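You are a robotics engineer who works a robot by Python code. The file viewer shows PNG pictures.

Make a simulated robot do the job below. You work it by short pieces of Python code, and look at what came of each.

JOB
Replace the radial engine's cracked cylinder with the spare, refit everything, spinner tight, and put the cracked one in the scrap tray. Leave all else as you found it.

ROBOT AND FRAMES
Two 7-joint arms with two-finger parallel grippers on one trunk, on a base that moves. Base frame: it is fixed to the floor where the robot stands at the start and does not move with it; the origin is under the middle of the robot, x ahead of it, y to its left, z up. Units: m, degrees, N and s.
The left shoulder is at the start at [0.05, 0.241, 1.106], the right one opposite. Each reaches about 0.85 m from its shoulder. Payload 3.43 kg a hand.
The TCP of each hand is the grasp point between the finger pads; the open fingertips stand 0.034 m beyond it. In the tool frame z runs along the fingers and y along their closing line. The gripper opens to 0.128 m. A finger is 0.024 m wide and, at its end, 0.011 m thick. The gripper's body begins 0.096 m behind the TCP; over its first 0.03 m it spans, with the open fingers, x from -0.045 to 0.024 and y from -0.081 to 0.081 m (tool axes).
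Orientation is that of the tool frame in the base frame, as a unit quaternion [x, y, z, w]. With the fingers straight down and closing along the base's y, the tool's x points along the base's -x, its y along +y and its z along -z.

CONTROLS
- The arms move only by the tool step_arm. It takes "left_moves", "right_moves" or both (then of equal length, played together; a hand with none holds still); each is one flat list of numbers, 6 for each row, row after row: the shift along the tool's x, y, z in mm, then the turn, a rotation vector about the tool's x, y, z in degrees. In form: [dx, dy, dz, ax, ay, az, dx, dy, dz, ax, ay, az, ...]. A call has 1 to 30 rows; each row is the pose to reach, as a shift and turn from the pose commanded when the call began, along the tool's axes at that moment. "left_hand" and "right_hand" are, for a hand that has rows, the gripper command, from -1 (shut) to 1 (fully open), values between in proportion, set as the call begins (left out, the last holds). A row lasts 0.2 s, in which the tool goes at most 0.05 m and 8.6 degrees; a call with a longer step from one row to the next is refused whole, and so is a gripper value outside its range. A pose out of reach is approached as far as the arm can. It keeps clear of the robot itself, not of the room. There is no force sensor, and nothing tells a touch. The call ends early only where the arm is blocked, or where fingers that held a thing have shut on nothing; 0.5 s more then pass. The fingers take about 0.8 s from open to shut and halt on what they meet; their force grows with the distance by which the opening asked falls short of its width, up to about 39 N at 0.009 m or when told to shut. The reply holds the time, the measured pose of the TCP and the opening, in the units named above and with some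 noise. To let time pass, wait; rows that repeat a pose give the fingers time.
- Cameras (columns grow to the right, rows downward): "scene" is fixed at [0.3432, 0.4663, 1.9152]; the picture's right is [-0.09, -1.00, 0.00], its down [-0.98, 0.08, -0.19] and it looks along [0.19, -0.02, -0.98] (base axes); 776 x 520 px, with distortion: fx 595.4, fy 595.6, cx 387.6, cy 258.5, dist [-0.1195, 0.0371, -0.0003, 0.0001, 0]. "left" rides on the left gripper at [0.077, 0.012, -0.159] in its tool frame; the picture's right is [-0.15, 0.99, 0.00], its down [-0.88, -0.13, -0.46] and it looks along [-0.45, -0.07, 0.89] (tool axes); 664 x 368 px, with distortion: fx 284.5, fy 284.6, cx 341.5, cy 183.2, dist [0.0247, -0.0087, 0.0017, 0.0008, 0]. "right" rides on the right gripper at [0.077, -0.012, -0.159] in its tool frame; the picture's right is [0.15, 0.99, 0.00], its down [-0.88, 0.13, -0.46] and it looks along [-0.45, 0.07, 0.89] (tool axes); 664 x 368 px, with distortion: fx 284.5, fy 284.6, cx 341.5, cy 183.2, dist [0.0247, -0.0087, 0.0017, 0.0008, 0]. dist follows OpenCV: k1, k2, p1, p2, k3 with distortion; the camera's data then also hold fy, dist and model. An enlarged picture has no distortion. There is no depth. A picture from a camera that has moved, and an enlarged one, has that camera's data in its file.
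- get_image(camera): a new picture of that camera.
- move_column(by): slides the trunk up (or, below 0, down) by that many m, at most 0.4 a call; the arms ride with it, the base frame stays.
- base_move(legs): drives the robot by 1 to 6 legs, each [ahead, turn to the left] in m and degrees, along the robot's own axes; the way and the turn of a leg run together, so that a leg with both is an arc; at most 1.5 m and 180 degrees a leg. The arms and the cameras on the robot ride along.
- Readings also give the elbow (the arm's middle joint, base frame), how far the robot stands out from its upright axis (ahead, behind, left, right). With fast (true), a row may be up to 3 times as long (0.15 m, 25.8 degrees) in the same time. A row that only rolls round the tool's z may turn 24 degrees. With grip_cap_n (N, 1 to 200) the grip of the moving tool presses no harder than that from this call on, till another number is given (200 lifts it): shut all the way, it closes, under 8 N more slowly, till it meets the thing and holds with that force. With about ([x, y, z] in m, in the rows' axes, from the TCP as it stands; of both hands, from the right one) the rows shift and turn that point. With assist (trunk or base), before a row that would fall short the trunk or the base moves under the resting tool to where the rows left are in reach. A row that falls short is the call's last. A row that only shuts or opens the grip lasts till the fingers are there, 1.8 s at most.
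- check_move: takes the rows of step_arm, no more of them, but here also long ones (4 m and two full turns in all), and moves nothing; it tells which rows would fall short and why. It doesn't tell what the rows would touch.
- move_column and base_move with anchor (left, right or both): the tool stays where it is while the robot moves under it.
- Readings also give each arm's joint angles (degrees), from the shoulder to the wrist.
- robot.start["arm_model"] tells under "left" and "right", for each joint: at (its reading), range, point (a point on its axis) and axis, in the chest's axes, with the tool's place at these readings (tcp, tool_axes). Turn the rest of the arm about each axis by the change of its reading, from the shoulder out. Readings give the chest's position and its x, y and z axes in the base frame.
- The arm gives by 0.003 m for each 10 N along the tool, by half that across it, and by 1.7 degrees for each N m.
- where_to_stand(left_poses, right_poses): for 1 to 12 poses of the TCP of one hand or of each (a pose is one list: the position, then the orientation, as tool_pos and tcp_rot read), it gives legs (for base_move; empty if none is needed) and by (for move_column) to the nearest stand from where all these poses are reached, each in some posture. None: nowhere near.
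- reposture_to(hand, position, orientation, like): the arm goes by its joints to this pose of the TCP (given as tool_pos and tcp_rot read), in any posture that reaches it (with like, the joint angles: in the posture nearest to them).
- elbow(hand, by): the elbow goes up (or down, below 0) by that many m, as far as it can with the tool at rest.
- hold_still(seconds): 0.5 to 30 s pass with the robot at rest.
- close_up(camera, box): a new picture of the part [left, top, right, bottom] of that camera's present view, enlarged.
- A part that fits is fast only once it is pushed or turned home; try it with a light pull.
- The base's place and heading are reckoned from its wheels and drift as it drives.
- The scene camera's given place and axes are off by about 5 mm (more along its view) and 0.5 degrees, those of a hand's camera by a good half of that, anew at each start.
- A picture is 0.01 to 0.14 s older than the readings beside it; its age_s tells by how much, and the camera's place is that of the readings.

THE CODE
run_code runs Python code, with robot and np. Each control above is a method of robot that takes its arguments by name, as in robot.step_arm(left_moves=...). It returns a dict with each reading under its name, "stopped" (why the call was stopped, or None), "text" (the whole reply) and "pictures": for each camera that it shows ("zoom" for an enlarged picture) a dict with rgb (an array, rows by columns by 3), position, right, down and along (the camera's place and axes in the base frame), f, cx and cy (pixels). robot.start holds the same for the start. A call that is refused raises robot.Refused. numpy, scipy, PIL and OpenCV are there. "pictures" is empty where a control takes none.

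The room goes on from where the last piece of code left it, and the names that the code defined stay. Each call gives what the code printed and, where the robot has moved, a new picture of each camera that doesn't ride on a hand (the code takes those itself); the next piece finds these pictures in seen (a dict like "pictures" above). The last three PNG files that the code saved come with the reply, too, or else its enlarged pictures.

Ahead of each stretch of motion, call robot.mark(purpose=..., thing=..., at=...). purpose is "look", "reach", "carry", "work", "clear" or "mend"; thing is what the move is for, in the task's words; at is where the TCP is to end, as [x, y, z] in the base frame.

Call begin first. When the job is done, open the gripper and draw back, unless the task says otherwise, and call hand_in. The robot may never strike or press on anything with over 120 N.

Request:
begin()

```text
The code runs in /workdir/runs/start0.
time_s: 0.0
left_tool_pos: [0.422, 0.4334, 1.0557]
left_tcp_rot: [0.0, 1.0, 0.0, 0.0]
left_width: 0.1281
left_joint angles: [-18.6, 125.9, 23.2, 90.2, 123.8, -90.5, 13.5]
left_elbow: [0.1266, 0.4878, 1.2774]
right_tool_pos: [0.3045, -0.0122, 0.9943]
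right_tcp_rot: [0.0, 1.0, 0.0, 0.0]
right_width: 0.1279
right_joint angles: [97.3, 14.1, -72.5, 114.3, -75.2, 104.3, -76.8]
right_elbow: [0.3529, -0.2987, 1.153]
trunk travel left (down, up): [-0.277, 0.124]
robot x, y, heading: [-0.0003, -0.0035, 0.1]
stands out: [0.468, 0.28, 0.556, 0.359]
chest position: [0.0002, 0.0004, 1.1049]
chest axes: [[1.0, 0.0, 0.0], [0.0, 1.0, 0.0], [0.0, 0.0, 1.0]]
at 0 s; pictures: scene
```

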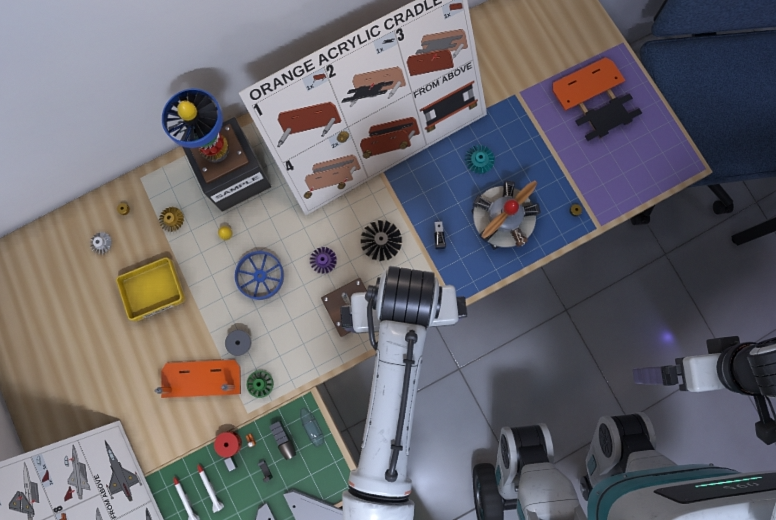

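```python
from PIL import Image
import json
print(robot.start.keys())
print(json.dumps(robot.start['arm_model'], default=lambda o: np.asarray(o).tolist()))
s=robot.start['pictures']['scene']
print({k:v for k,v in s.items() if k!='rgb'})
def zoom(cam, box, name):
    r=robot.close_up(camera=cam, box=box)
    p=r['pictures']['zoom']
    Image.fromarray(np.asarray(p['rgb']).astype(np.uint8)).save(name)
    return p
z1=zoom('scene',[420,130,600,280],'z1.png')
print({k:v for k,v in z1.items() if k!='rgb'}, z1['rgb'].shape)
z2=zoom('scene',[460,170,550,260],'z2.png')
z3=zoom('scene',[80,180,300,360],'z3.png')
```

```text
dict_keys(['stopped', 'text', 'time_s', 'left_tool_pos', 'left_tcp_rot', 'left_width', 'left_joint angles', 'left_elbow', 'right_tool_pos', 'right_tcp_rot', 'right_width', 'right_joint angles', 'right_elbow', 'trunk travel left (down, up)', 'robot x, y, heading', 'stands out', 'chest position', 'chest axes', 'pictures', 'arm_model'])
{"left": {"at": [-18.59, 125.91, 23.24, 90.18, 123.77, -90.46, 13.49], "range": [[-66.0, 170.0], [-23.0, 147.0], [-147.0, 147.0], [2.0, 144.0], [-164.0, 164.0], [-115.0, 115.0], [-172.0, 172.0]], "point": [[0.05, 0.1768, 0.0], [0.05, 0.2412, 0.0], [0.0674, 0.3165, 0.0517], [0.1274, 0.4876, 0.1725], [0.2246, 0.4813, 0.1844], [0.4229, 0.4336, 0.1861], [0.4229, 0.4336, 0.1311]], "axis": [[0.0, -1.0, 0.0], [0.9478, 0.0, -0.3188], [-0.187, -0.8099, -0.5559], [0.1367, 0.5389, -0.8312], [-0.9722, 0.2339, -0.0083], [-0.2339, -0.9723, -0.0001], [-0.0003, 0.0, 1.0]], "slides": [false, false, false, false, false, false, false], "tcp": [0.423, 0.4336, -0.0499], "tool_axes": [[-1.0, 0.0007, -0.0003], [0.0007, 1.0, 0.0], [0.0003, 0.0, -1.0]]}, "right": {"at": [97.32, 14.11, -72.5, 114.35, -75.17, 104.33, -76.78], "range": [[-66.0, 170.0], [-23.0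, 147.0], [-147.0, 147.0], [2.0, 144.0], [-164.0, 164.0], [-115.0, 115.0], [-172.0, 172.0]], "point": [[0.05, -0.1767, 0.0], [0.05, -0.2411, 0.0], [0.1395, -0.2638, 0.0115], [0.352, -0.2982, 0.0449], [0.3499, -0.2045, 0.0736], [0.3047, -0.0121, 0.1242], [0.3047, -0.0121, 0.0692]], "axis": [[0.0, -1.0, 0.0], [0.1275, 0.0, -0.9918], [0.9619, -0.2437, 0.1236], [-0.1943, -0.2917, 0.9366], [-0.2215, 0.9432, 0.2478], [-0.9735, -0.2287, 0.0002], [-0.0003, 0.0002, -1.0]], "slides": [false, false, false, false, false, false, false], "tcp": [0.3046, -0.012, -0.1118], "tool_axes": [[-1.0, 0.0, 0.0003], [0.0, 1.0, 0.0002], [-0.0003, 0.0002, -1.0]]}}
{'position': array([0.3432, 0.4663, 1.9152]), 'right': array([-0.086 , -0.9963,  0.    ]), 'down': array([-0.9786,  0.0845, -0.1878]), 'along': array([ 0.1871, -0.0162, -0.9822]), 'f': 595.4, 'cx': 387.6, 'cy': 258.5, 'fy': 595.6, 'dist': array([-1.195e-01,  3.710e-02, -3.000e-04,  1.000e-04,  0.000e+00]), 'model': 'radial', 'age_s': 0.104}
{'position': array([0.3432, 0.4663, 1.9152]), 'right': array([-0.086 , -0.9963,  0.    ]), 'down': array([-0.9786,  0.0845, -0.1878]), 'along': array([ 0.1871, -0.0162, -0.9822]), 'f': 2022.4, 'cx': -35.3, 'cy': 445.2, 'age_s': 0.104} (519, 776, 3)
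at 0 s; pictures: z1.png, z2.png, z3.png
```

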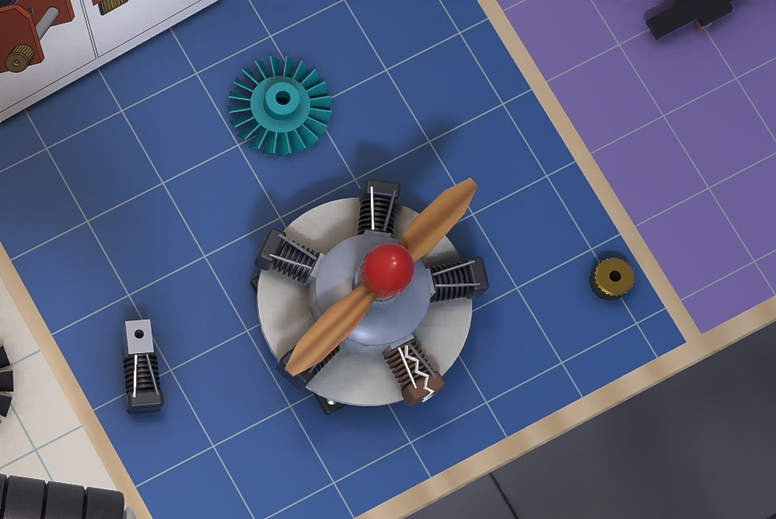

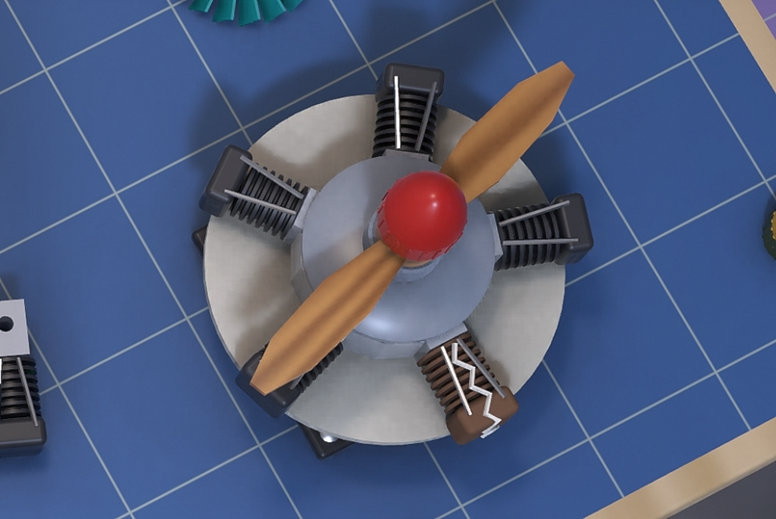

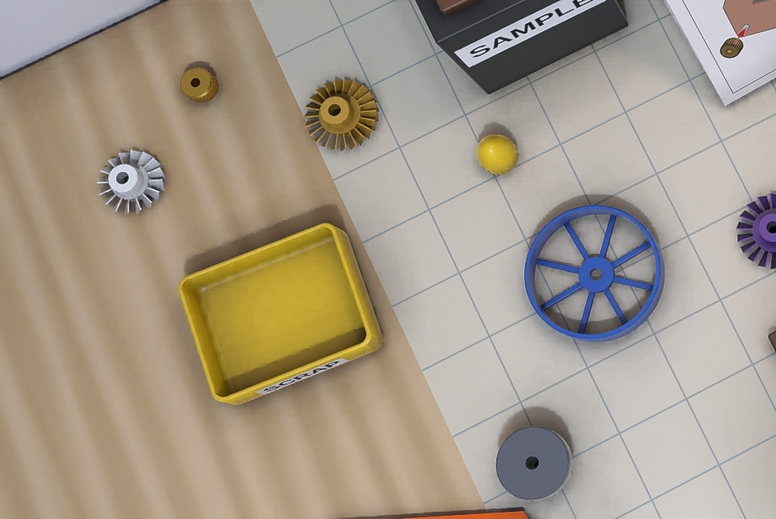

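```python
def img(cam,name=None):
    r=robot.get_image(camera=cam)
    p=r['pictures'][cam]
    if name: Image.fromarray(np.asarray(p['rgb']).astype(np.uint8)).save(name)
    return p
L0=img('left','l.png'); R0=img('right','r.png')
z=zoom('scene',[410,205,470,265],'z1.png')
for p in (L0,R0): print({k:v for k,v in p.items() if k!='rgb'})
```

```text
{'position': array([0.3446, 0.4455, 1.2155]), 'right': array([1.477e-01, 9.890e-01, 6.000e-04]), 'down': array([ 0.8801, -0.1317,  0.4562]), 'along': array([ 0.4513, -0.0667, -0.8899]), 'f': 284.5, 'cx': 341.5, 'cy': 183.2, 'fy': 284.6, 'dist': array([ 0.0247, -0.0087,  0.0017,  0.0008,  0.    ]), 'model': 'radial', 'age_s': 0.099}
{'position': array([ 0.2275, -0.0234,  1.1539]), 'right': array([-1.469e-01,  9.891e-01,  3.000e-04]), 'down': array([0.8805, 0.1306, 0.4557]), 'along': array([ 0.4508,  0.0672, -0.8901]), 'f': 284.5, 'cx': 341.5, 'cy': 183.2, 'fy': 284.6, 'dist': array([ 0.0247, -0.0087,  0.0017,  0.0008,  0.    ]), 'model': 'radial', 'age_s': 0.108}
at 0 s; pictures: l.png, r.png, z1.png
```

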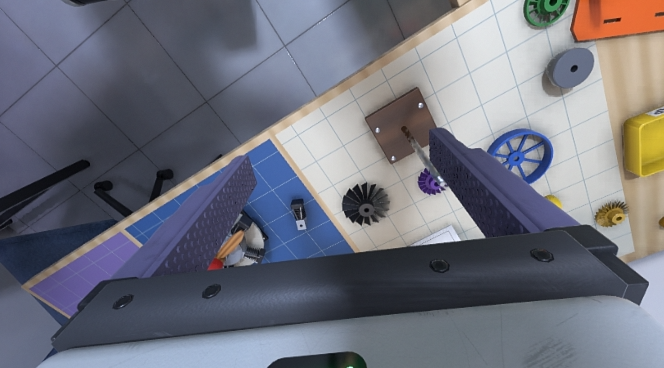

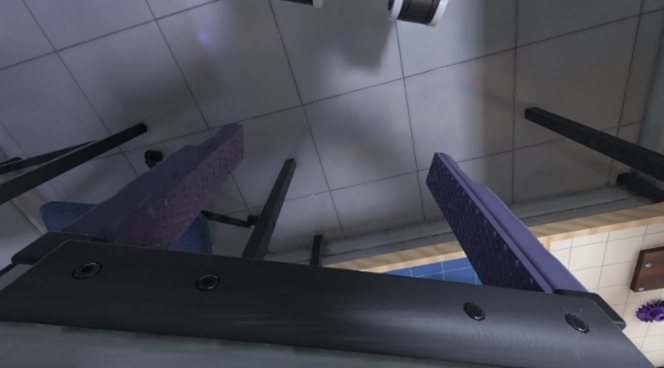

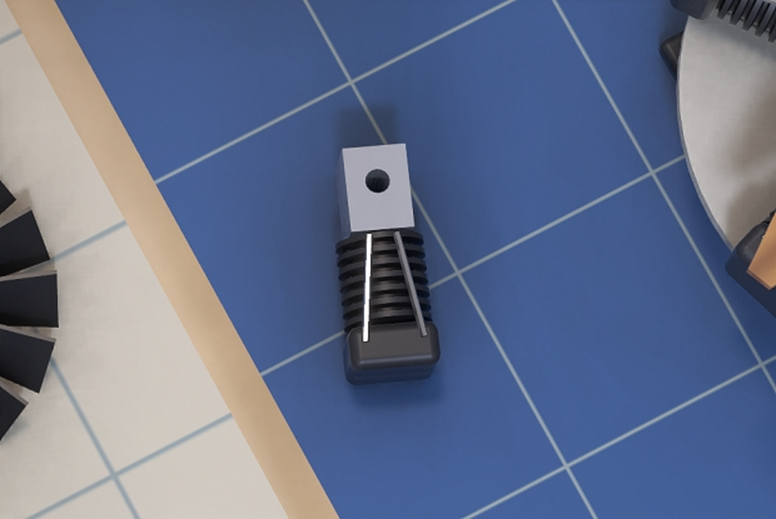

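```python
import cv2
from scipy.spatial.transform import Rotation as Rot
np.set_printoptions(precision=4, suppress=True)
def ray(p,u,v):
    f=p['f']; fy=p.get('fy',f)
    if 'dist' in p:
        K=np.array([[f,0,p['cx']],[0,fy,p['cy']],[0,0,1]])
        xy=cv2.undistortPointsIter(np.array([[[u,v]]],float),K,np.asarray(p['dist'],float),None,None,(cv2.TERM_CRITERIA_COUNT|cv2.TERM_CRITERIA_EPS,50,1e-9))[0,0]
    else: xy=np.array([(u-p['cx'])/f,(v-p['cy'])/fy])
    d=np.asarray(p['right'])*xy[0]+np.asarray(p['down'])*xy[1]+np.asarray(p['along'])
    return np.asarray(p['position'],float), d/np.linalg.norm(d)
def onz(p,u,v,z):
    o,d=ray(p,u,v); return o+d*(z-o[2])/d[2]
def proj(p,P):
    P=np.atleast_2d(np.asarray(P,float))-np.asarray(p['position'])
    X=np.c_[P@p['right'],P@p['down'],P@p['along']]
    f=p['f']; fy=p.get('fy',f)
    K=np.array([[f,0,p['cx']],[0,fy,p['cy']],[0,0,1]])
    uv,_=cv2.projectPoints(X,np.zeros(3),np.zeros(3),K,np.asarray(p.get('dist',np.zeros(5)),float))
    return uv[:,0].squeeze()
def tri(*obs):
    A=np.zeros((3,3)); b=np.zeros(3); rs=[]
    for p,u,v in obs:
        o,d=ray(p,u,v); M=np.eye(3)-np.outer(d,d); A+=M; b+=M@o; rs.append((o,M))
    X=np.linalg.solve(A,b)
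    return X,[round(float(np.linalg.norm(M@(X-o))*1000),2) for o,M in rs]
zsp=z
zl1=zoom('left',[200,170,340,280],'z1.png')
zl2=zoom('left',[330,70,480,230],'z2.png')
zs4=zoom('scene',[290,190,450,350],'z3.png')
print(zl1['rgb'].shape)
```

```text
(370, 664, 3)
at 0 s; pictures: z1.png, z2.png, z3.png
```

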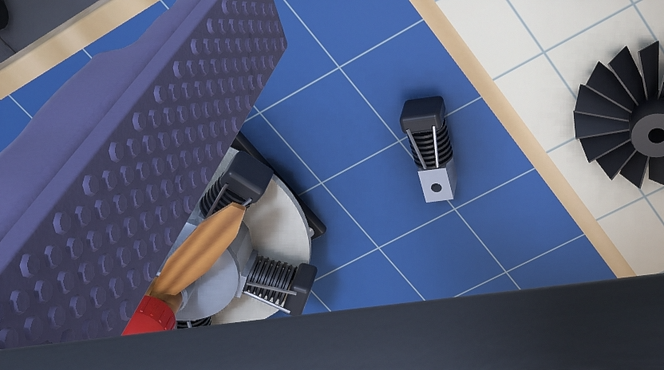

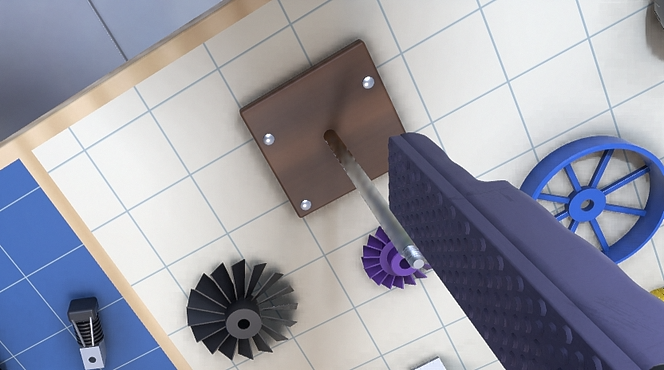

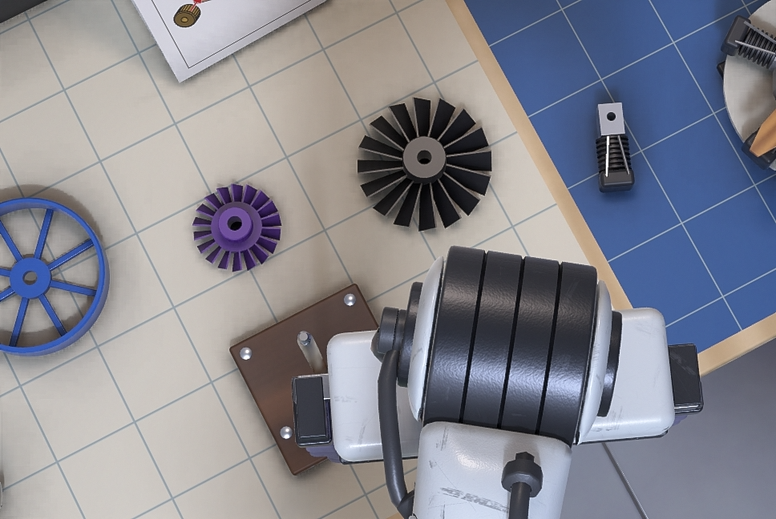

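```python
print('hole',tri((zsp,377,181),(zl1,436,187)))
print('g1',tri((zsp,351,81),(zl1,455,208)))
print('g2',tri((zsp,566,465),(zl1,341,68)))
print('g3',tri((zsp,652,173),(zl1,321,184)))
print('fan hole',tri((zs4,424,157),(zl2,244,323)))
print('screw',tri((zs4,350,299),(zl2,306,205)), tri((zs4,287,432),(zl2,368,83)))
print('shaft top',tri((zs4,303,337),(zl2,417,262)))
print('prop tip',tri((z2,258,388),(zl1,237,204)))
for zz in (0.70,0.72,0.74,0.76,0.78):
    a=onz(zsp,351,81,zz);b=onz(zsp,459,272,zz);c=onz(zsp,566,465,zz);d=onz(zsp,652,173,zz)
    a2=onz(zl1,455,208,zz);c2=onz(zl1,341,68,zz)
    print(zz,np.linalg.norm(a-c)/2,np.linalg.norm(b-d),np.linalg.norm(a2-c2)/2, a,a2)
```

```text
hole (array([0.5997, 0.3457, 0.8427]), [3.06, 3.06])
g1 (array([0.6278, 0.3468, 0.8219]), [3.06, 3.06])
g2 (array([0.5369, 0.3119, 0.8304]), [1.56, 1.56])
g3 (array([0.5999, 0.2853, 0.8277]), [2.15, 2.15])
fan hole (array([0.5875, 0.4534, 0.838 ]), [4.08, 4.08])
screw (array([0.5124, 0.5024, 0.8245]), [4.49, 4.49]) (array([0.4427, 0.5458, 0.8098]), [4.62, 4.62])
shaft top (array([0.4714, 0.521 , 0.9874]), [4.31, 4.31])
prop tip (array([0.5598, 0.2773, 0.8962]), [2.21, 2.21])
0.7 0.053939332361259466 0.05347562529878496 0.06147619145724947 [0.6606 0.3367 0.7   ] [0.7143 0.3124 0.7   ]
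0.72 0.05305158824734808 0.052595512966678575 0.059091082186357044 [0.6553 0.3388 0.72  ] [0.6999 0.3175 0.72  ]
0.74 0.05216384413343658 0.051715400634572126 0.056705972915464836 [0.6501 0.3409 0.74  ] [0.6856 0.3227 0.74  ]
0.76 0.05127610001952509 0.05083528830246567 0.05432086364457241 [0.6449 0.3431 0.76  ] [0.6713 0.3279 0.76  ]
0.78 0.050388355905613705 0.04995517597035942 0.051935754373680205 [0.6397 0.3452 0.78  ] [0.6569 0.333  0.78  ]
at 0 s; pictures: none, as the robot has not moved
```

```python
def topview(p,z,x0,x1,y0,y1,res,name,step=0.1):
    xs=np.arange(x1,x0,-res); ys=np.arange(y1,y0,-res)
    X,Y=np.meshgrid(xs,ys,indexing='ij')
    uv=proj(p,np.c_[X.ravel(),Y.ravel(),np.full(X.size,z)]).reshape(X.shape+(2,)).astype(np.float32)
    im=cv2.remap(np.asarray(p['rgb']).astype(np.uint8),uv[...,0],uv[...,1],cv2.INTER_CUBIC)
    im=np.ascontiguousarray(im)
    if step:
        for x in np.arange(np.ceil(x0/step)*step,x1,step):
            r=int(round((x1-x)/res)); cv2.line(im,(0,r),(im.shape[1],r),(255,255,0),1); cv2.putText(im,'%.2f'%x,(2,r-2),0,0.4,(255,0,0),1)
        for y in np.arange(np.ceil(y0/step)*step,y1,step):
            c=int(round((y1-y)/res)); cv2.line(im,(c,0),(c,im.shape[0]),(255,255,0),1); cv2.putText(im,'%.2f'%y,(c+2,12),0,0.4,(255,0,0),1)
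    Image.fromarray(im).save(name); return im
S0=img('scene')
topview(S0,0.80,0.0,1.0,-0.3,1.15,0.0014,'z1.png')
for n,(u,v) in dict(edge1=(467,306),edge2=(711,175),corner=(320,385),t2=(354,465),tray=(150,288),board1=(305,213),board2=(486,117)).items(): print(n,onz(S0,u,v,0.80))
print('spinner',onz(z2,424,210,0.93),'plate',onz(z2,385,268,0.83))
print('wheel',onz(S0,485,465,0.1))
zb=zoom('scene',[440,380,776,520],'z2.png')
zr=zoom('right',[200,0,664,260],'z3.png')
for u,v in [(292,160),(528,112),(145,128),(318,237),(620,180)]: print(onz(R0,u,v,0))
```

```text
edge1 [0.452  0.3067 0.8   ]
edge2 [ 0.6712 -0.2225  0.8   ]
corner [0.3297 0.5926 0.8   ]
t2 [0.1811 0.5414 0.8   ]
tray [0.5373 0.9087 0.8   ]
board1 [0.659  0.5999 0.8   ]
board2 [0.8281 0.225  0.8   ]
spinner [0.604  0.2293 0.93  ] plate [0.6119 0.2205 0.83  ]
wheel [0.0444 0.2027 0.1   ]
[ 0.7309 -0.1671  0.    ]
[0.3848 0.7545 0.    ]
[ 0.6773 -0.7733  0.    ]
[ 1.1301 -0.0087  0.    ]
[0.612 1.287 0.   ]
at 0 s; pictures: z1.png, z2.png, z3.png
```

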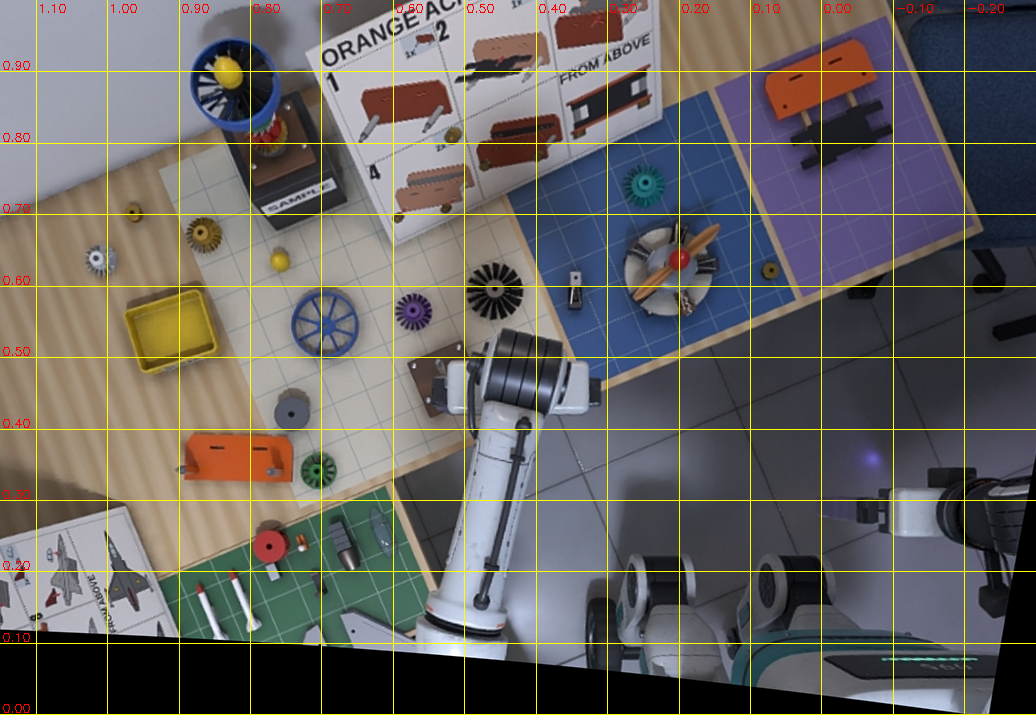

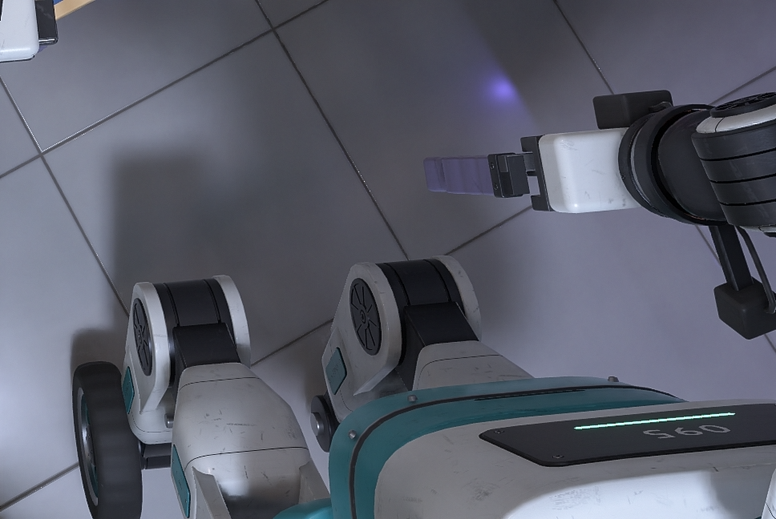

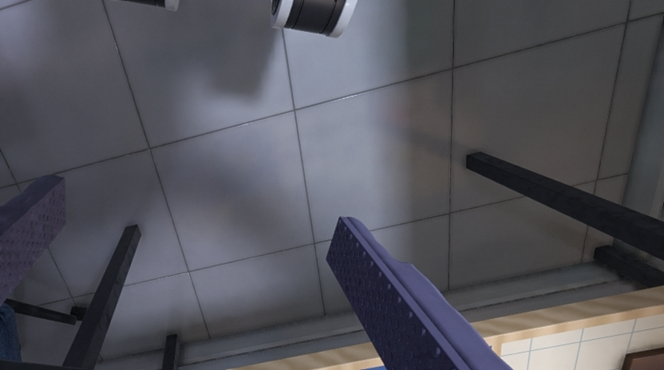

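```python
Rdown=Rot.from_quat([0,1,0,0])
def Rz(a): return Rot.from_euler('z',a,degrees=True)
def down(psi): return Rz(psi)*Rdown
def pose(p,R): return list(map(float,p))+list(map(float,R.as_quat()))
E=np.array([0.608,0.225])
lp=[pose([*E,1.02],down(-49)),pose([*E,0.91],down(-49)),pose([0.575,0.2,0.87],down(34)),pose([0.59,0.345,0.84],down(0)),pose([0.537,0.9,0.85],down(23)),pose([0.537,0.9,0.98],down(23))]
rp=[pose([*E,0.95],down(60)),pose([*E,0.95],down(-120)),pose([*E,1.0],down(-200))]
print(robot.where_to_stand(left_poses=lp,right_poses=rp)['text'])
def sim(legs):
    x=np.array([0,0.]);h=0; out=[]
    for d,t in legs:
        for i in range(10):
            hm=np.radians(h+t/20); x=x+d/10*np.array([np.cos(hm),np.sin(hm)]); h+=t/10
            out.append((x.copy(),h))
    return out
for legs in ([[0.03,40],[0.25,-18]],[[0.04,45],[0.24,-25]],[[0.05,50],[0.24,-28]]):
    o=sim(legs); x,h=o[-1]; R=Rz(h).as_matrix()[:2,:2]
    Ls=x+R@[0.05,0.241]; Rs=x+R@[0.05,-0.241]
    dmin=min(np.linalg.norm(xx+Rz(hh).as_matrix()[:2,:2]@[0.422,0.433+k]-[0.475,0.521]) for xx,hh in o for k in (-0.09,-0.06,0,0.06,0.09))
    print(legs,x,h,'table frame',Rz(-22.7).as_matrix()[:2,:2]@x,'L-tray',np.linalg.norm(Ls-[0.537,0.909]),'L-E',np.linalg.norm(Ls-E),'R-E',np.linalg.norm(Rs-E),'shaft',dmin,'Lhand',x+R@[0.422,0.433],'Rhand',x+R@[0.3045,-0.012])
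```

```text
legs: [[0.0, 56.3], [0.2704, 0.0], [0.0, -56.3]]
by: 0.0
[[0.03, 40], [0.25, -18]] [0.241  0.1383] 22.000000000000007 table frame [0.2757 0.0346] L-tray 0.6283744384813228 L-E 0.43930474358236365 R-E 0.37145004376692153 shaft 0.08542042053591413 Lhand [0.4701 0.6978] Rhand [0.5279 0.2412]
[[0.04, 45], [0.24, -25]] [0.2368 0.1429] 20.0 table frame [0.2736 0.0404] L-tray 0.6210494390612539 L-E 0.4374662392351425 R-E 0.3786968762279188 shaft 0.08906315961821931 Lhand [0.4853 0.6941] Rhand [0.5271 0.2357]
[[0.05, 50], [0.24, -28]] [0.2362 0.1602] 22.000000000000014 table frame [0.2797 0.0566] L-tray 0.6128340041569492 L-E 0.45200029694866783 R-E 0.35774806504336365 shaft 0.09285190414672467 Lhand [0.4652 0.7197] Rhand [0.523  0.2631]
at 0 s; pictures: scene
```

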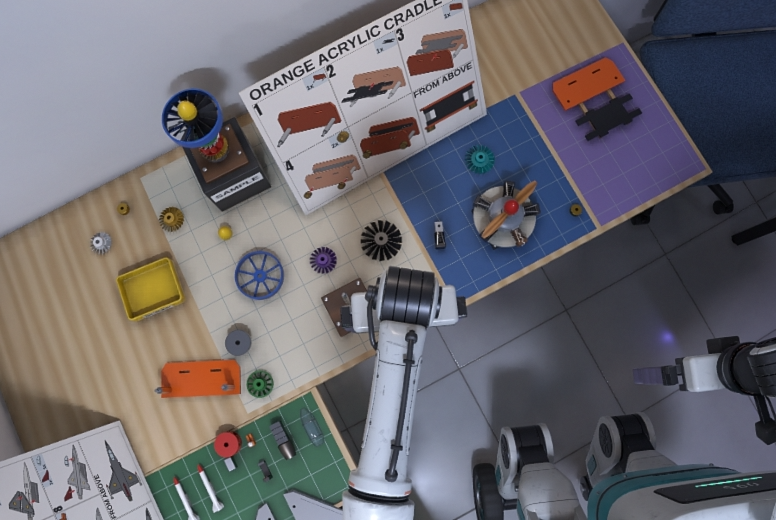

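```python
robot.mark(purpose='reach',thing='radial engine',at=[0.52,0.235,0.994])
r=robot.base_move(legs=[[0.03,42],[0.243,-21]])
print(r['text']); last=r
R1=img('right','r.png'); L1=img('left','l.png')
```

```text
time_s: 4.0
left_tool_pos: [0.4598, 0.6962, 1.0558]
left_tcp_rot: [-0.188, 0.982, 0.0, -0.001]
left_width: 0.1281
left_joint angles: [-18.7, 126.0, 23.3, 90.1, 123.8, -90.5, 13.5]
left_elbow: [0.1678, 0.637, 1.2777]
right_tool_pos: [0.5152, 0.238, 0.9947]
right_tcp_rot: [-0.189, 0.982, 0.0, -0.001]
right_width: 0.1279
right_joint angles: [97.3, 14.2, -72.5, 114.4, -75.1, 104.4, -76.8]
right_elbow: [0.6649, -0.0079, 1.1489]
trunk travel left (down, up): [-0.277, 0.124]
robot x, y, heading: [0.2275, 0.1379, 21.8]
stands out: [0.468, 0.28, 0.556, 0.359]
chest position: [0.2279, 0.1372, 1.1058]
chest axes: [[0.9285, 0.3713, -0.0002], [-0.3713, 0.9285, 0.0], [0.0002, 0.0001, 1.0]]
at 4 s; pictures: scene, r.png, l.png
```

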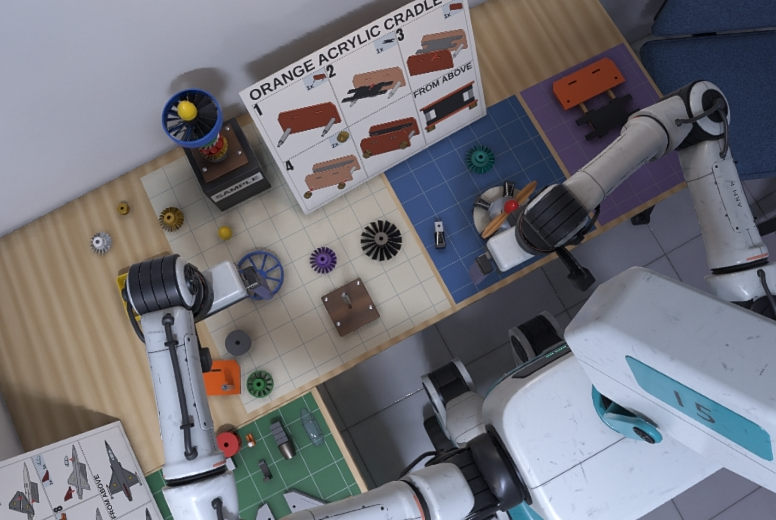

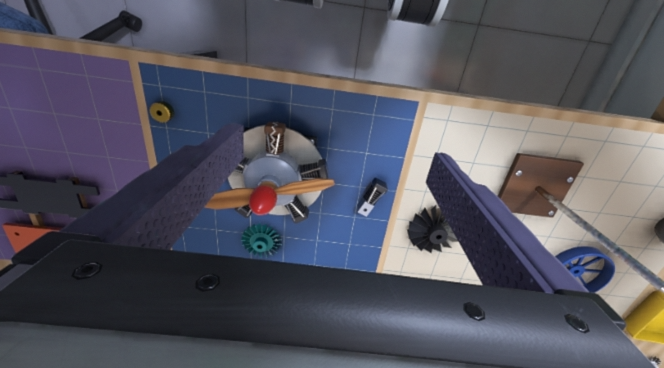

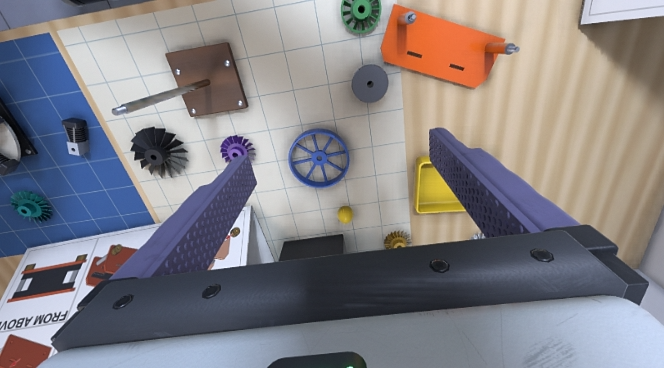

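```python
zr1=zoom('right',[205,115,345,225],'z1.png')
zr2=zoom('right',[320,140,470,260],'z2.png')
zl3=zoom('left',[0,80,200,230],'z3.png')
def up(name,k=2):
    im=Image.open(name); im.resize((im.width*k,im.height*k),Image.BICUBIC).save(name)
for n in('z1.png','z2.png','z3.png'): up(n)
```

```text
at 4 s; pictures: z1.png, z2.png, z3.png
```

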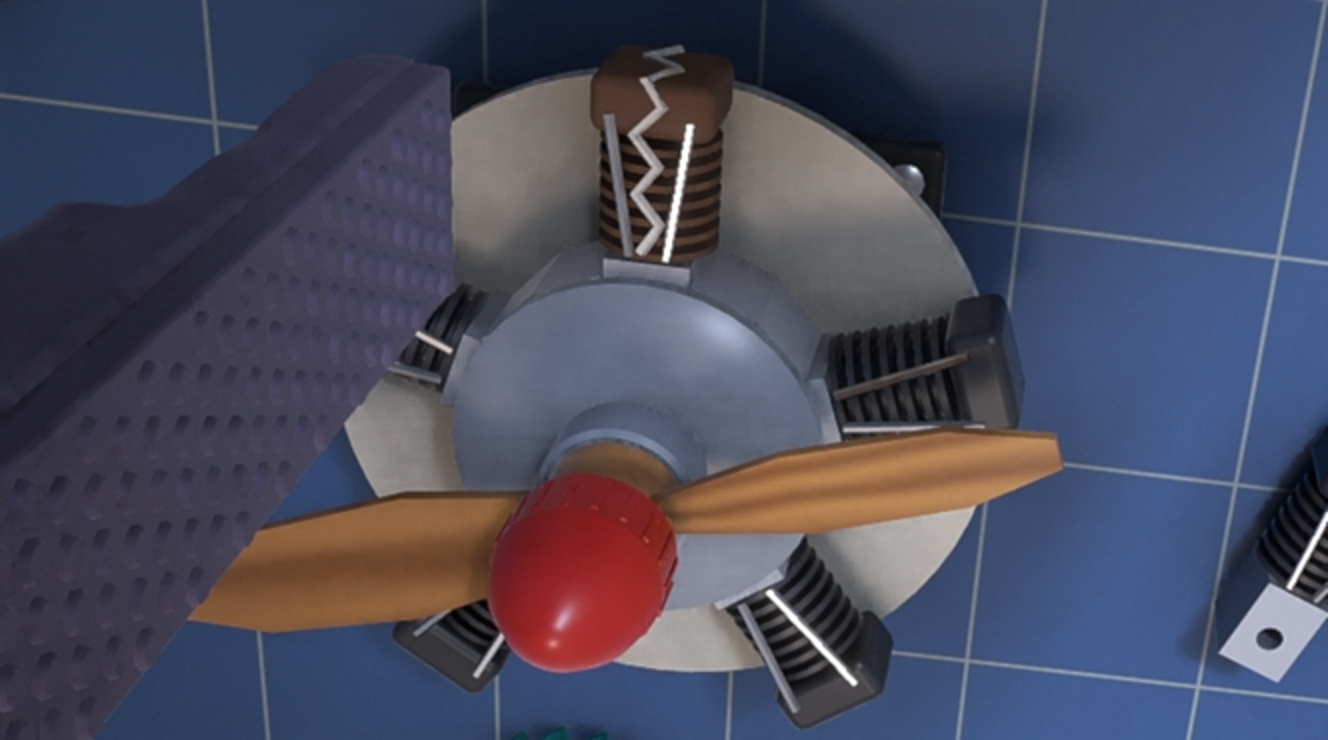

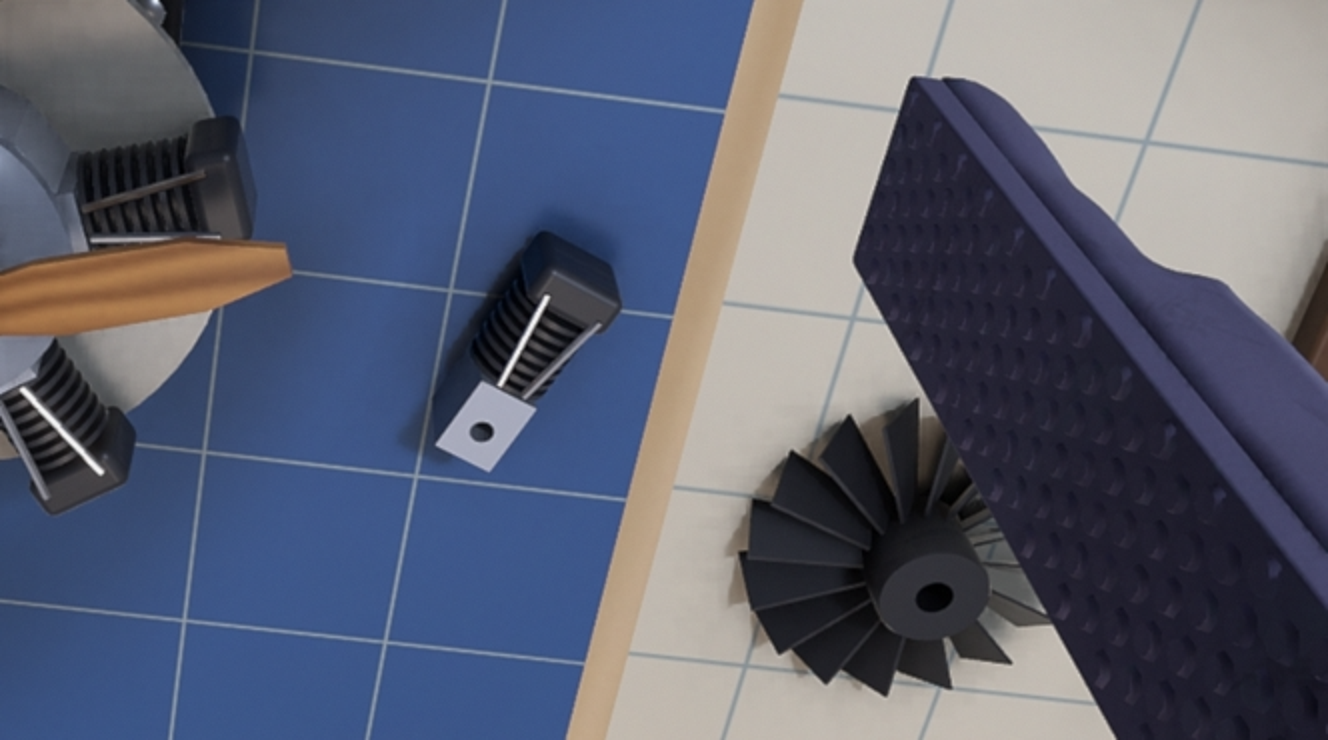

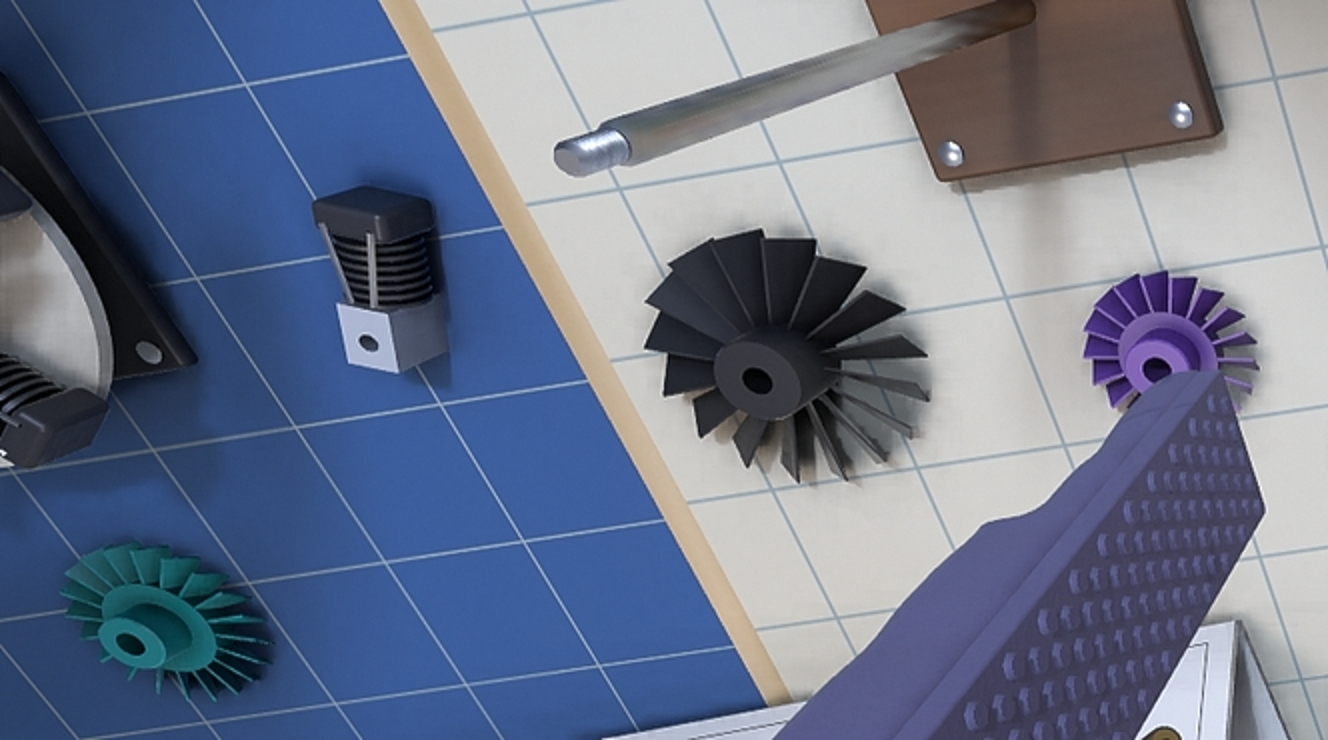

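```python
def h(u,v,k=2): return ((u+0.5)/k-0.5,(v+0.5)/k-0.5)
def T(*o): return tri(*[(p,*h(u,v)) for p,u,v in o])
print('hole',T((zr2,482,432),(zl3,369,343)))
print('fan',T((zr2,934,597),(zl3,757,380)))
G={}
for n,a,b in [('a',(490,81),(246,85)),('b',(252,51),(87,112)),('c',(417,477),(441,405)),('d',(205,452),(296,427)),('e',(386,641),(522,541)),('f',(186,621),(385,562))]:
    G[n],e=T((zr2,*a),(zl3,*b)); print(n,G[n],e)
print(np.linalg.norm(G['a']-G['e'])/3,np.linalg.norm(G['a']-G['b']),np.linalg.norm(G['c']-G['d']), np.degrees(np.arctan2(*(G['e']-G['a'])[1::-1])))
print('shaft top', tri((zl3,*h(570,157)),(zs4,303,337)))
```

```text
hole (array([0.6153, 0.3345, 0.8205]), [0.95, 0.95])
fan (array([0.5986, 0.4481, 0.8248]), [0.94, 0.94])
a [0.5505 0.2968 0.8003] [1.96, 1.96]
b [0.5701 0.2494 0.7992] [1.59, 1.59]
c [0.6438 0.3358 0.8008] [1.01, 1.01]
d [0.6634 0.2886 0.7998] [0.84, 0.84]
e [0.6896 0.3547 0.8012] [0.84, 0.84]
f [0.7096 0.3081 0.8005] [0.59, 0.59]
0.05023281485092126 0.0512613326376255 0.051177550975371765 22.587702310870718
shaft top (array([0.4699, 0.5248, 0.9989]), [2.36, 2.36])
at 4 s; pictures: none, as the robot has not moved
```

```python
import time
t=time.time()
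rs=[robot.get_image(camera='right') for i in range(8)]
print(time.time()-t, rs[0].keys())
for r in rs:
    p=r['pictures']['right']; print(r.get('right_tool_pos'),r.get('right_tcp_rot'),p['position'],p['along'],p['right'])
fr1=zoom('right',[190,110,300,200],'z1.png'); fr2=zoom('right',[390,125,500,215],'z2.png')
up('z1.png');up('z2.png')
print({k:v for k,v in fr1.items() if k!='rgb'})
```

```text
1.992659568786621 dict_keys(['stopped', 'text', 'taken', 'pictures'])
None None [0.4479 0.1989 1.1537] [ 0.3927  0.2306 -0.8902] [-0.5028  0.8644  0.0022]
None None [0.4479 0.1989 1.1537] [ 0.3927  0.2306 -0.8902] [-0.5028  0.8644  0.0022]
None None [0.4479 0.1989 1.1537] [ 0.3927  0.2306 -0.8902] [-0.5028  0.8644  0.0022]
None None [0.4479 0.1989 1.1537] [ 0.3927  0.2306 -0.8902] [-0.5028  0.8644  0.0022]
None None [0.4479 0.1989 1.1537] [ 0.3927  0.2306 -0.8902] [-0.5028  0.8644  0.0022]
None None [0.4479 0.1989 1.1537] [ 0.3927  0.2306 -0.8902] [-0.5028  0.8644  0.0022]
None None [0.4479 0.1989 1.1537] [ 0.3927  0.2306 -0.8902] [-0.5028  0.8644  0.0022]
None None [0.4479 0.1989 1.1537] [ 0.3927  0.2306 -0.8902] [-0.5028  0.8644  0.0022]
{'position': array([0.4479, 0.1989, 1.1537]), 'right': array([-0.5028,  0.8644,  0.0022]), 'down': array([0.77  , 0.4468, 0.4554]), 'along': array([ 0.3927,  0.2306, -0.8902]), 'f': 1171.3, 'cx': 727.7, 'cy': 301.0, 'age_s': 0.115}
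at 4 s; pictures: z1.png, z2.png
```

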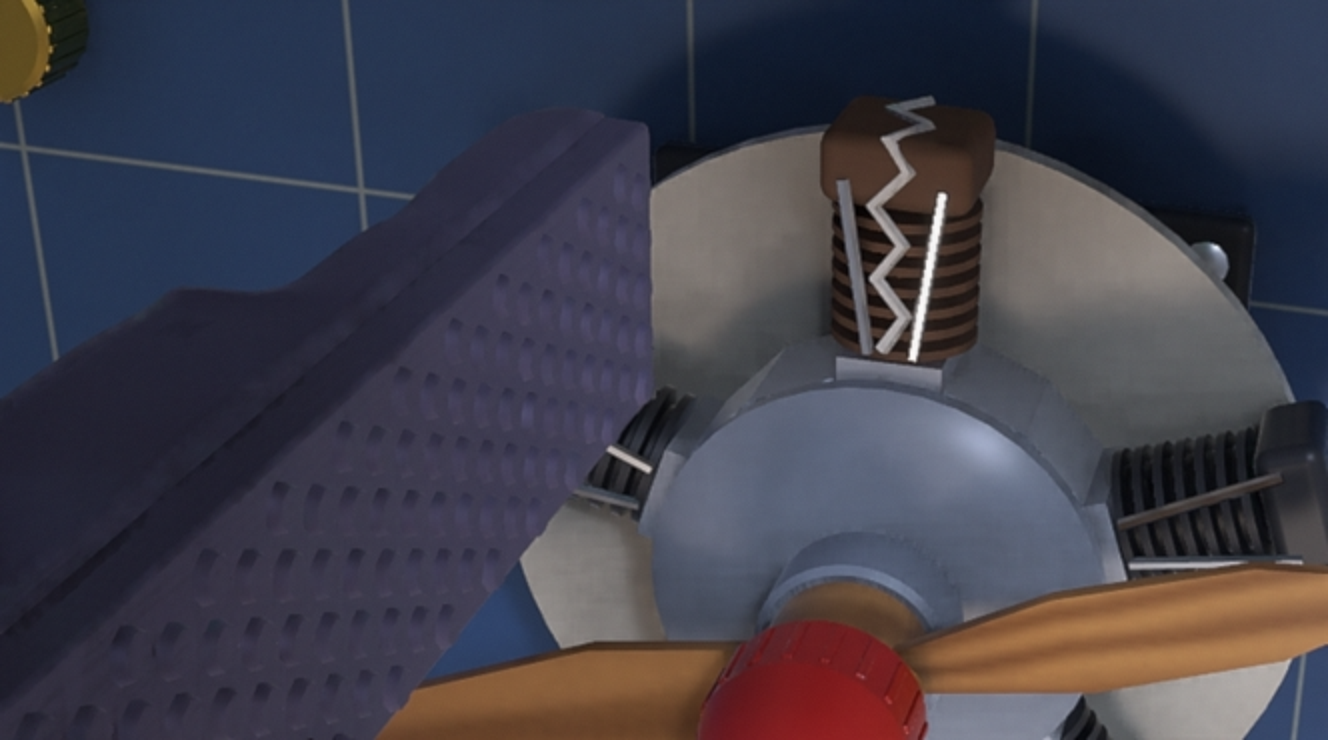

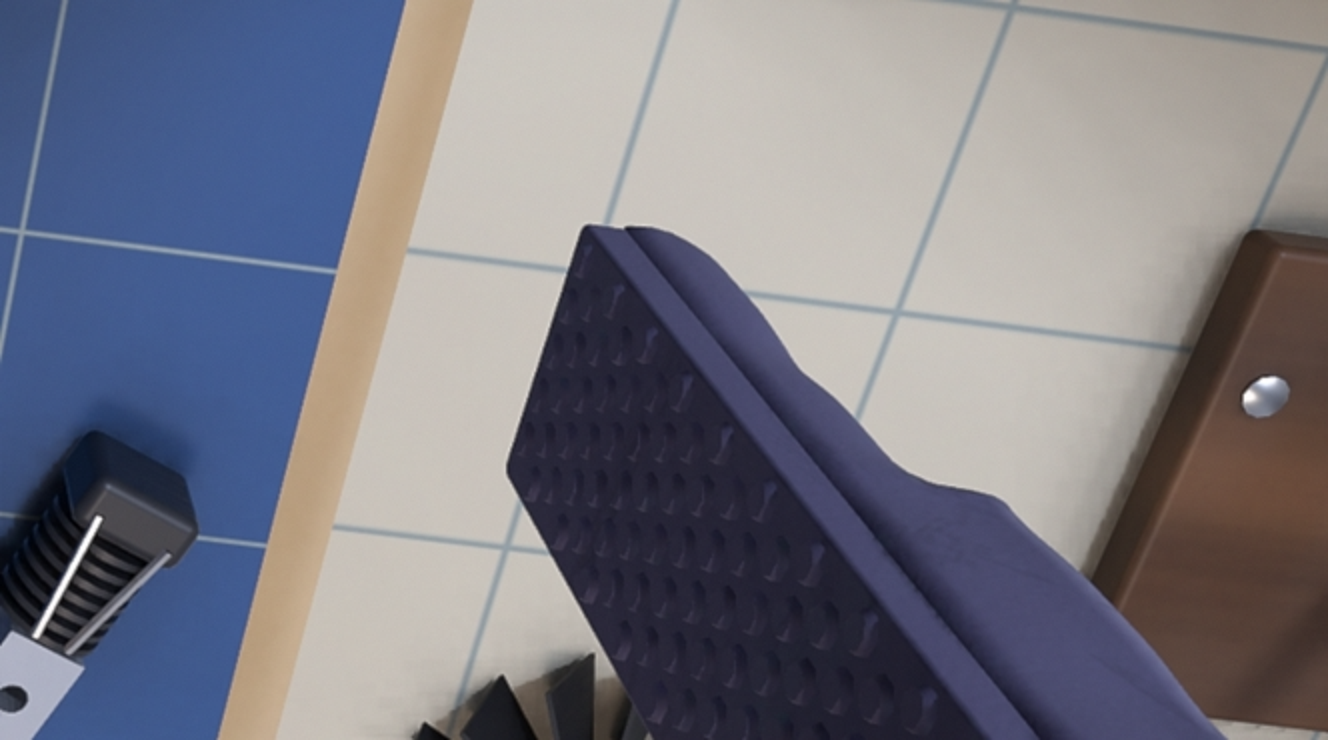

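```python
from scipy.optimize import least_squares
from scipy.ndimage import map_coordinates, gaussian_filter
def H(p,R):
    M=np.eye(4); M[:3,:3]=R.as_matrix() if isinstance(R,Rot) else R; M[:3,3]=p; return M
def orth(M):
    u,s,vt=np.linalg.svd(M); return u@vt
def camH(p): return H(p['position'],orth(np.c_[p['right'],p['down'],p['along']]))
def withH(p,M):
    q=dict(p); q['position']=M[:3,3].copy(); q['right']=M[:3,0].copy(); q['down']=M[:3,1].copy(); q['along']=M[:3,2].copy(); return q
def dH(x): return H(x[:3],Rot.from_rotvec(x[3:6]))
inv=np.linalg.inv
def ap(M,P): return np.asarray(P)@M[:3,:3].T+M[:3,3]
def pj(p,M,P):
    X=ap(inv(M),P); return np.stack([p['f']*X[...,0]/X[...,2]+p['cx'],p['f']*X[...,1]/X[...,2]+p['cy']],-1)
MAT=H([0.5505,0.2968,0.800],Rz(22.6))
gp=[];gd=[]
for i in range(-1,5):
    for l in np.arange(-0.245,0.04,0.004):
        if abs((l+0.025)%0.05-0.025)>0.004: gp.append([i*0.05,l,0]); gd.append([0,1,0])
for j in range(-5,1):
    for a in np.arange(-0.062,0.23,0.004):
        if abs((a+0.025)%0.05-0.025)>0.004: gp.append([a,j*0.05,0]); gd.append([1,0,0])
gp=np.array(gp);gd=np.array(gd,float); gn=np.cross([0,0,1],gd)
def gridobs(p,M,w):
    rgb=np.asarray(p['rgb']).astype(float); Hh,W=rgb.shape[:2]
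    ch=[gaussian_filter(rgb[...,c],0.6) for c in range(3)]
    ts=np.linspace(-w,w,61); al=np.linspace(-0.0015,0.0015,7)
    P=gp[:,None,None,:]+gn[:,None,None,:]*ts[None,:,None,None]+gd[:,None,None,:]*al[None,None,:,None]
    uv=pj(p,M,P)
    ok=((uv[...,0]>1)&(uv[...,0]<W-2)&(uv[...,1]>1)&(uv[...,1]<Hh-2)).all((1,2))
    out=[]
    for i in np.where(ok)[0]:
        pr=[map_coordinates(c,[uv[i,...,1],uv[i,...,0]],order=1).mean(1) for c in ch]
        g=pr[0]+pr[1]; k=int(np.argmax(g)); bg=np.median(g); amp=g[k]-bg
        far=np.abs(ts-ts[k])>0.0014
        if amp<14 or abs(ts[k])>w-0.0015: continue
        if not (pr[2][far]>pr[0][far]*1.35+3).all(): continue
        if np.abs(g[far]-bg).max()>0.3*amp: continue
        ww=np.clip(g-bg-0.3*amp,0,None)*(~far); t=(ww*ts).sum()/ww.sum()
        q=pj(p,M,gp[i]+gn[i]*t)
        out.append([i,(q[0]-p['cx'])/p['f'],(q[1]-p['cy'])/p['f']])
    return np.array(out).reshape(-1,3)
def gridres(M,ob):
    i=ob[:,0].astype(int); d=np.c_[ob[:,1:],np.ones(len(ob))]@M[:3,:3].T
    X=M[:3,3]+d*(-M[2,3]/d[:,2])[:,None]
    return ((X-gp[i])*gn[i]).sum(1)*1000
def gridfit(ps,M,ws=(0.008,0.004,0.003),v=True):
    for w in ws:
        ob=np.vstack([gridobs(p,M,w) for p in ps])
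        s=least_squares(lambda x:np.r_[gridres(M@dH(x),ob),x[:3]*10,x[3:]*3],np.zeros(6),loss='soft_l1',f_scale=0.1,x_scale=1e-3)
        M=M@dH(s.x)
    r=gridres(M,ob); ob=ob[np.abs(r)<0.3]
    if v: print('grid n',len(r),'mad mm %.3f'%np.median(np.abs(r)))
    return M,ob
TILES=[[0,0,240,133],[212,0,452,133],[424,0,664,133],[0,125,240,258],[212,135,452,268],[424,125,664,258]]
shots=[]
def shot(cam,store=True):
    full=img(cam); ps=[robot.close_up(camera=cam,box=b)['pictures']['zoom'] for b in TILES]
    C=camH(full); M,ob=gridfit(ps,inv(MAT)@C@CORR[cam])
    s=dict(cam=cam,C=C,M=M,ob=ob,full=full,ps=ps,pos=np.array(last[cam+'_tool_pos']),q=np.array(last[cam+'_tcp_rot']),j=np.array(last[cam+'_joint angles']))
    if store: shots.append(s)
    D=inv(C@CORR[cam])@MAT@M; print(cam,'cam delta mm',D[:3,3]*1000,'deg',np.degrees(Rot.from_matrix(D[:3,:3]).as_rotvec()))
    return s
CORR=dict(left=np.eye(4),right=np.eye(4))
sR1=shot('right'); sL1=shot('left')
# scene in mat frame
MS,ob=gridfit([z1,z2,zsp,zs4],inv(H([0.5505-0.009,0.2968+0.010,0.8],Rz(22.6)))@camH(z1),ws=(0.012,0.006,0.003))
print(MS); print(camH(z1)@inv(MS))
for s in (sR1,sL1):
    print(inv(H(s['pos'],Rot.from_quat(s['q'])))@s['C'])
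print(inv(H(robot.start['right_tool_pos'],Rdown))@camH(R0)); print(inv(H(robot.start['left_tool_pos'],Rdown))@camH(L0))
print(last['right_tcp_rot'])
Image.fromarray(np.asarray(sR1['ps'][4]['rgb']).astype(np.uint8)).save('z1.png')
```

```text
grid n 377 mad mm 0.020
right cam delta mm [ 2.5727 -2.7335 10.2069] deg [-0.5272 -0.3345 -0.1798]
grid n 336 mad mm 0.014
left cam delta mm [-1.2251 -2.5857 -0.0621] deg [-0.0024  0.1239 -0.0707]
grid n 1002 mad mm 0.036
[[-0.4654 -0.8683  0.172  -0.1311]
 [-0.8851  0.4557 -0.0945  0.2324]
 [ 0.0037 -0.1962 -0.9806  1.1221]
 [ 0.      0.      0.      1.    ]]
[[ 0.9218 -0.3875  0.0082  0.5449]
 [ 0.3875  0.9219 -0.0044  0.3078]
 [-0.0058  0.0072  1.      0.7907]
 [ 0.      0.      0.      1.    ]]
[[ 0.146  -0.88   -0.452   0.0773]
 [ 0.9893  0.1292  0.0681 -0.0113]
 [-0.0015 -0.4571  0.8894 -0.1589]
 [ 0.      0.      0.      1.    ]]
[[-0.1447 -0.8804 -0.4517  0.0768]
 [ 0.9895 -0.1288 -0.0659  0.0127]
 [-0.0002 -0.4565  0.8897 -0.1601]
 [ 0.      0.      0.      1.    ]]
[[ 0.1469 -0.8805 -0.4508  0.077 ]
 [ 0.9892  0.1306  0.0672 -0.0112]
 [-0.0003 -0.4557  0.8901 -0.1596]
 [ 0.      0.      0.      1.    ]]
[[-0.1477 -0.8801 -0.4513  0.0774]
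 [ 0.989  -0.1317 -0.0668  0.0121]
 [-0.0007 -0.4562  0.8899 -0.1598]
 [ 0.      0.      0.      1.    ]]
[-0.189, 0.982, 0.0, -0.001]
at 4 s; pictures: z1.png
```

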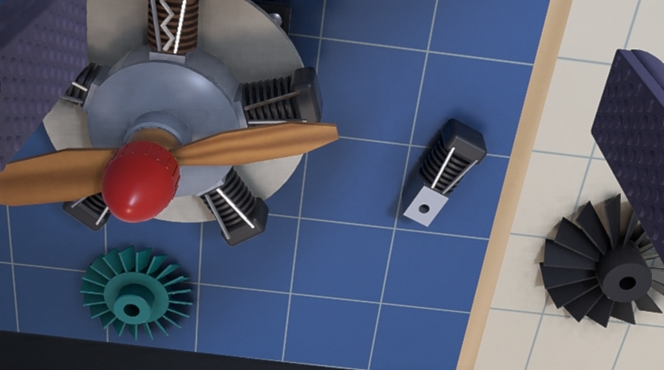

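```python
fl1=zoom('left',[200,140,310,202],'z1.png'); fl2=zoom('left',[385,112,495,174],'z2.png')
up('z1.png');up('z2.png')
def nominal(sg):
    z=np.array([-0.4513,-0.067*sg,0.8898]); z/=np.linalg.norm(z); x=np.cross(z,[0,0,1]); x/=np.linalg.norm(x)
    return H([0.0771,0.0117*sg,-0.1594],np.c_[x,np.cross(z,x),z])
NOM=dict(left=nominal(1),right=nominal(-1)); print(NOM)
for p,u,v in [(fr1,648,123),(fr1,652,395),(fr2,584,226),(fr2,507,470)]:
    print(onz(withH(p,NOM['right']),*h(u,v),0.034))
```

```text
{'left': array([[-0.1469, -0.8802, -0.4513,  0.0771],
       [ 0.9892, -0.1307, -0.067 ,  0.0117],
       [ 0.    , -0.4563,  0.8898, -0.1594],
       [ 0.    ,  0.    ,  0.    ,  1.    ]]), 'right': array([[ 0.1469, -0.8802, -0.4513,  0.0771],
       [ 0.9892,  0.1307,  0.067 , -0.0117],
       [-0.    , -0.4563,  0.8898, -0.1594],
       [ 0.    ,  0.    ,  0.    ,  1.    ]])}
[ 0.0138 -0.0709  0.034 ]
[-0.011  -0.0707  0.034 ]
[0.0137 0.0658 0.034 ]
[-0.0106  0.0659  0.034 ]
at 4 s; pictures: z1.png, z2.png
```

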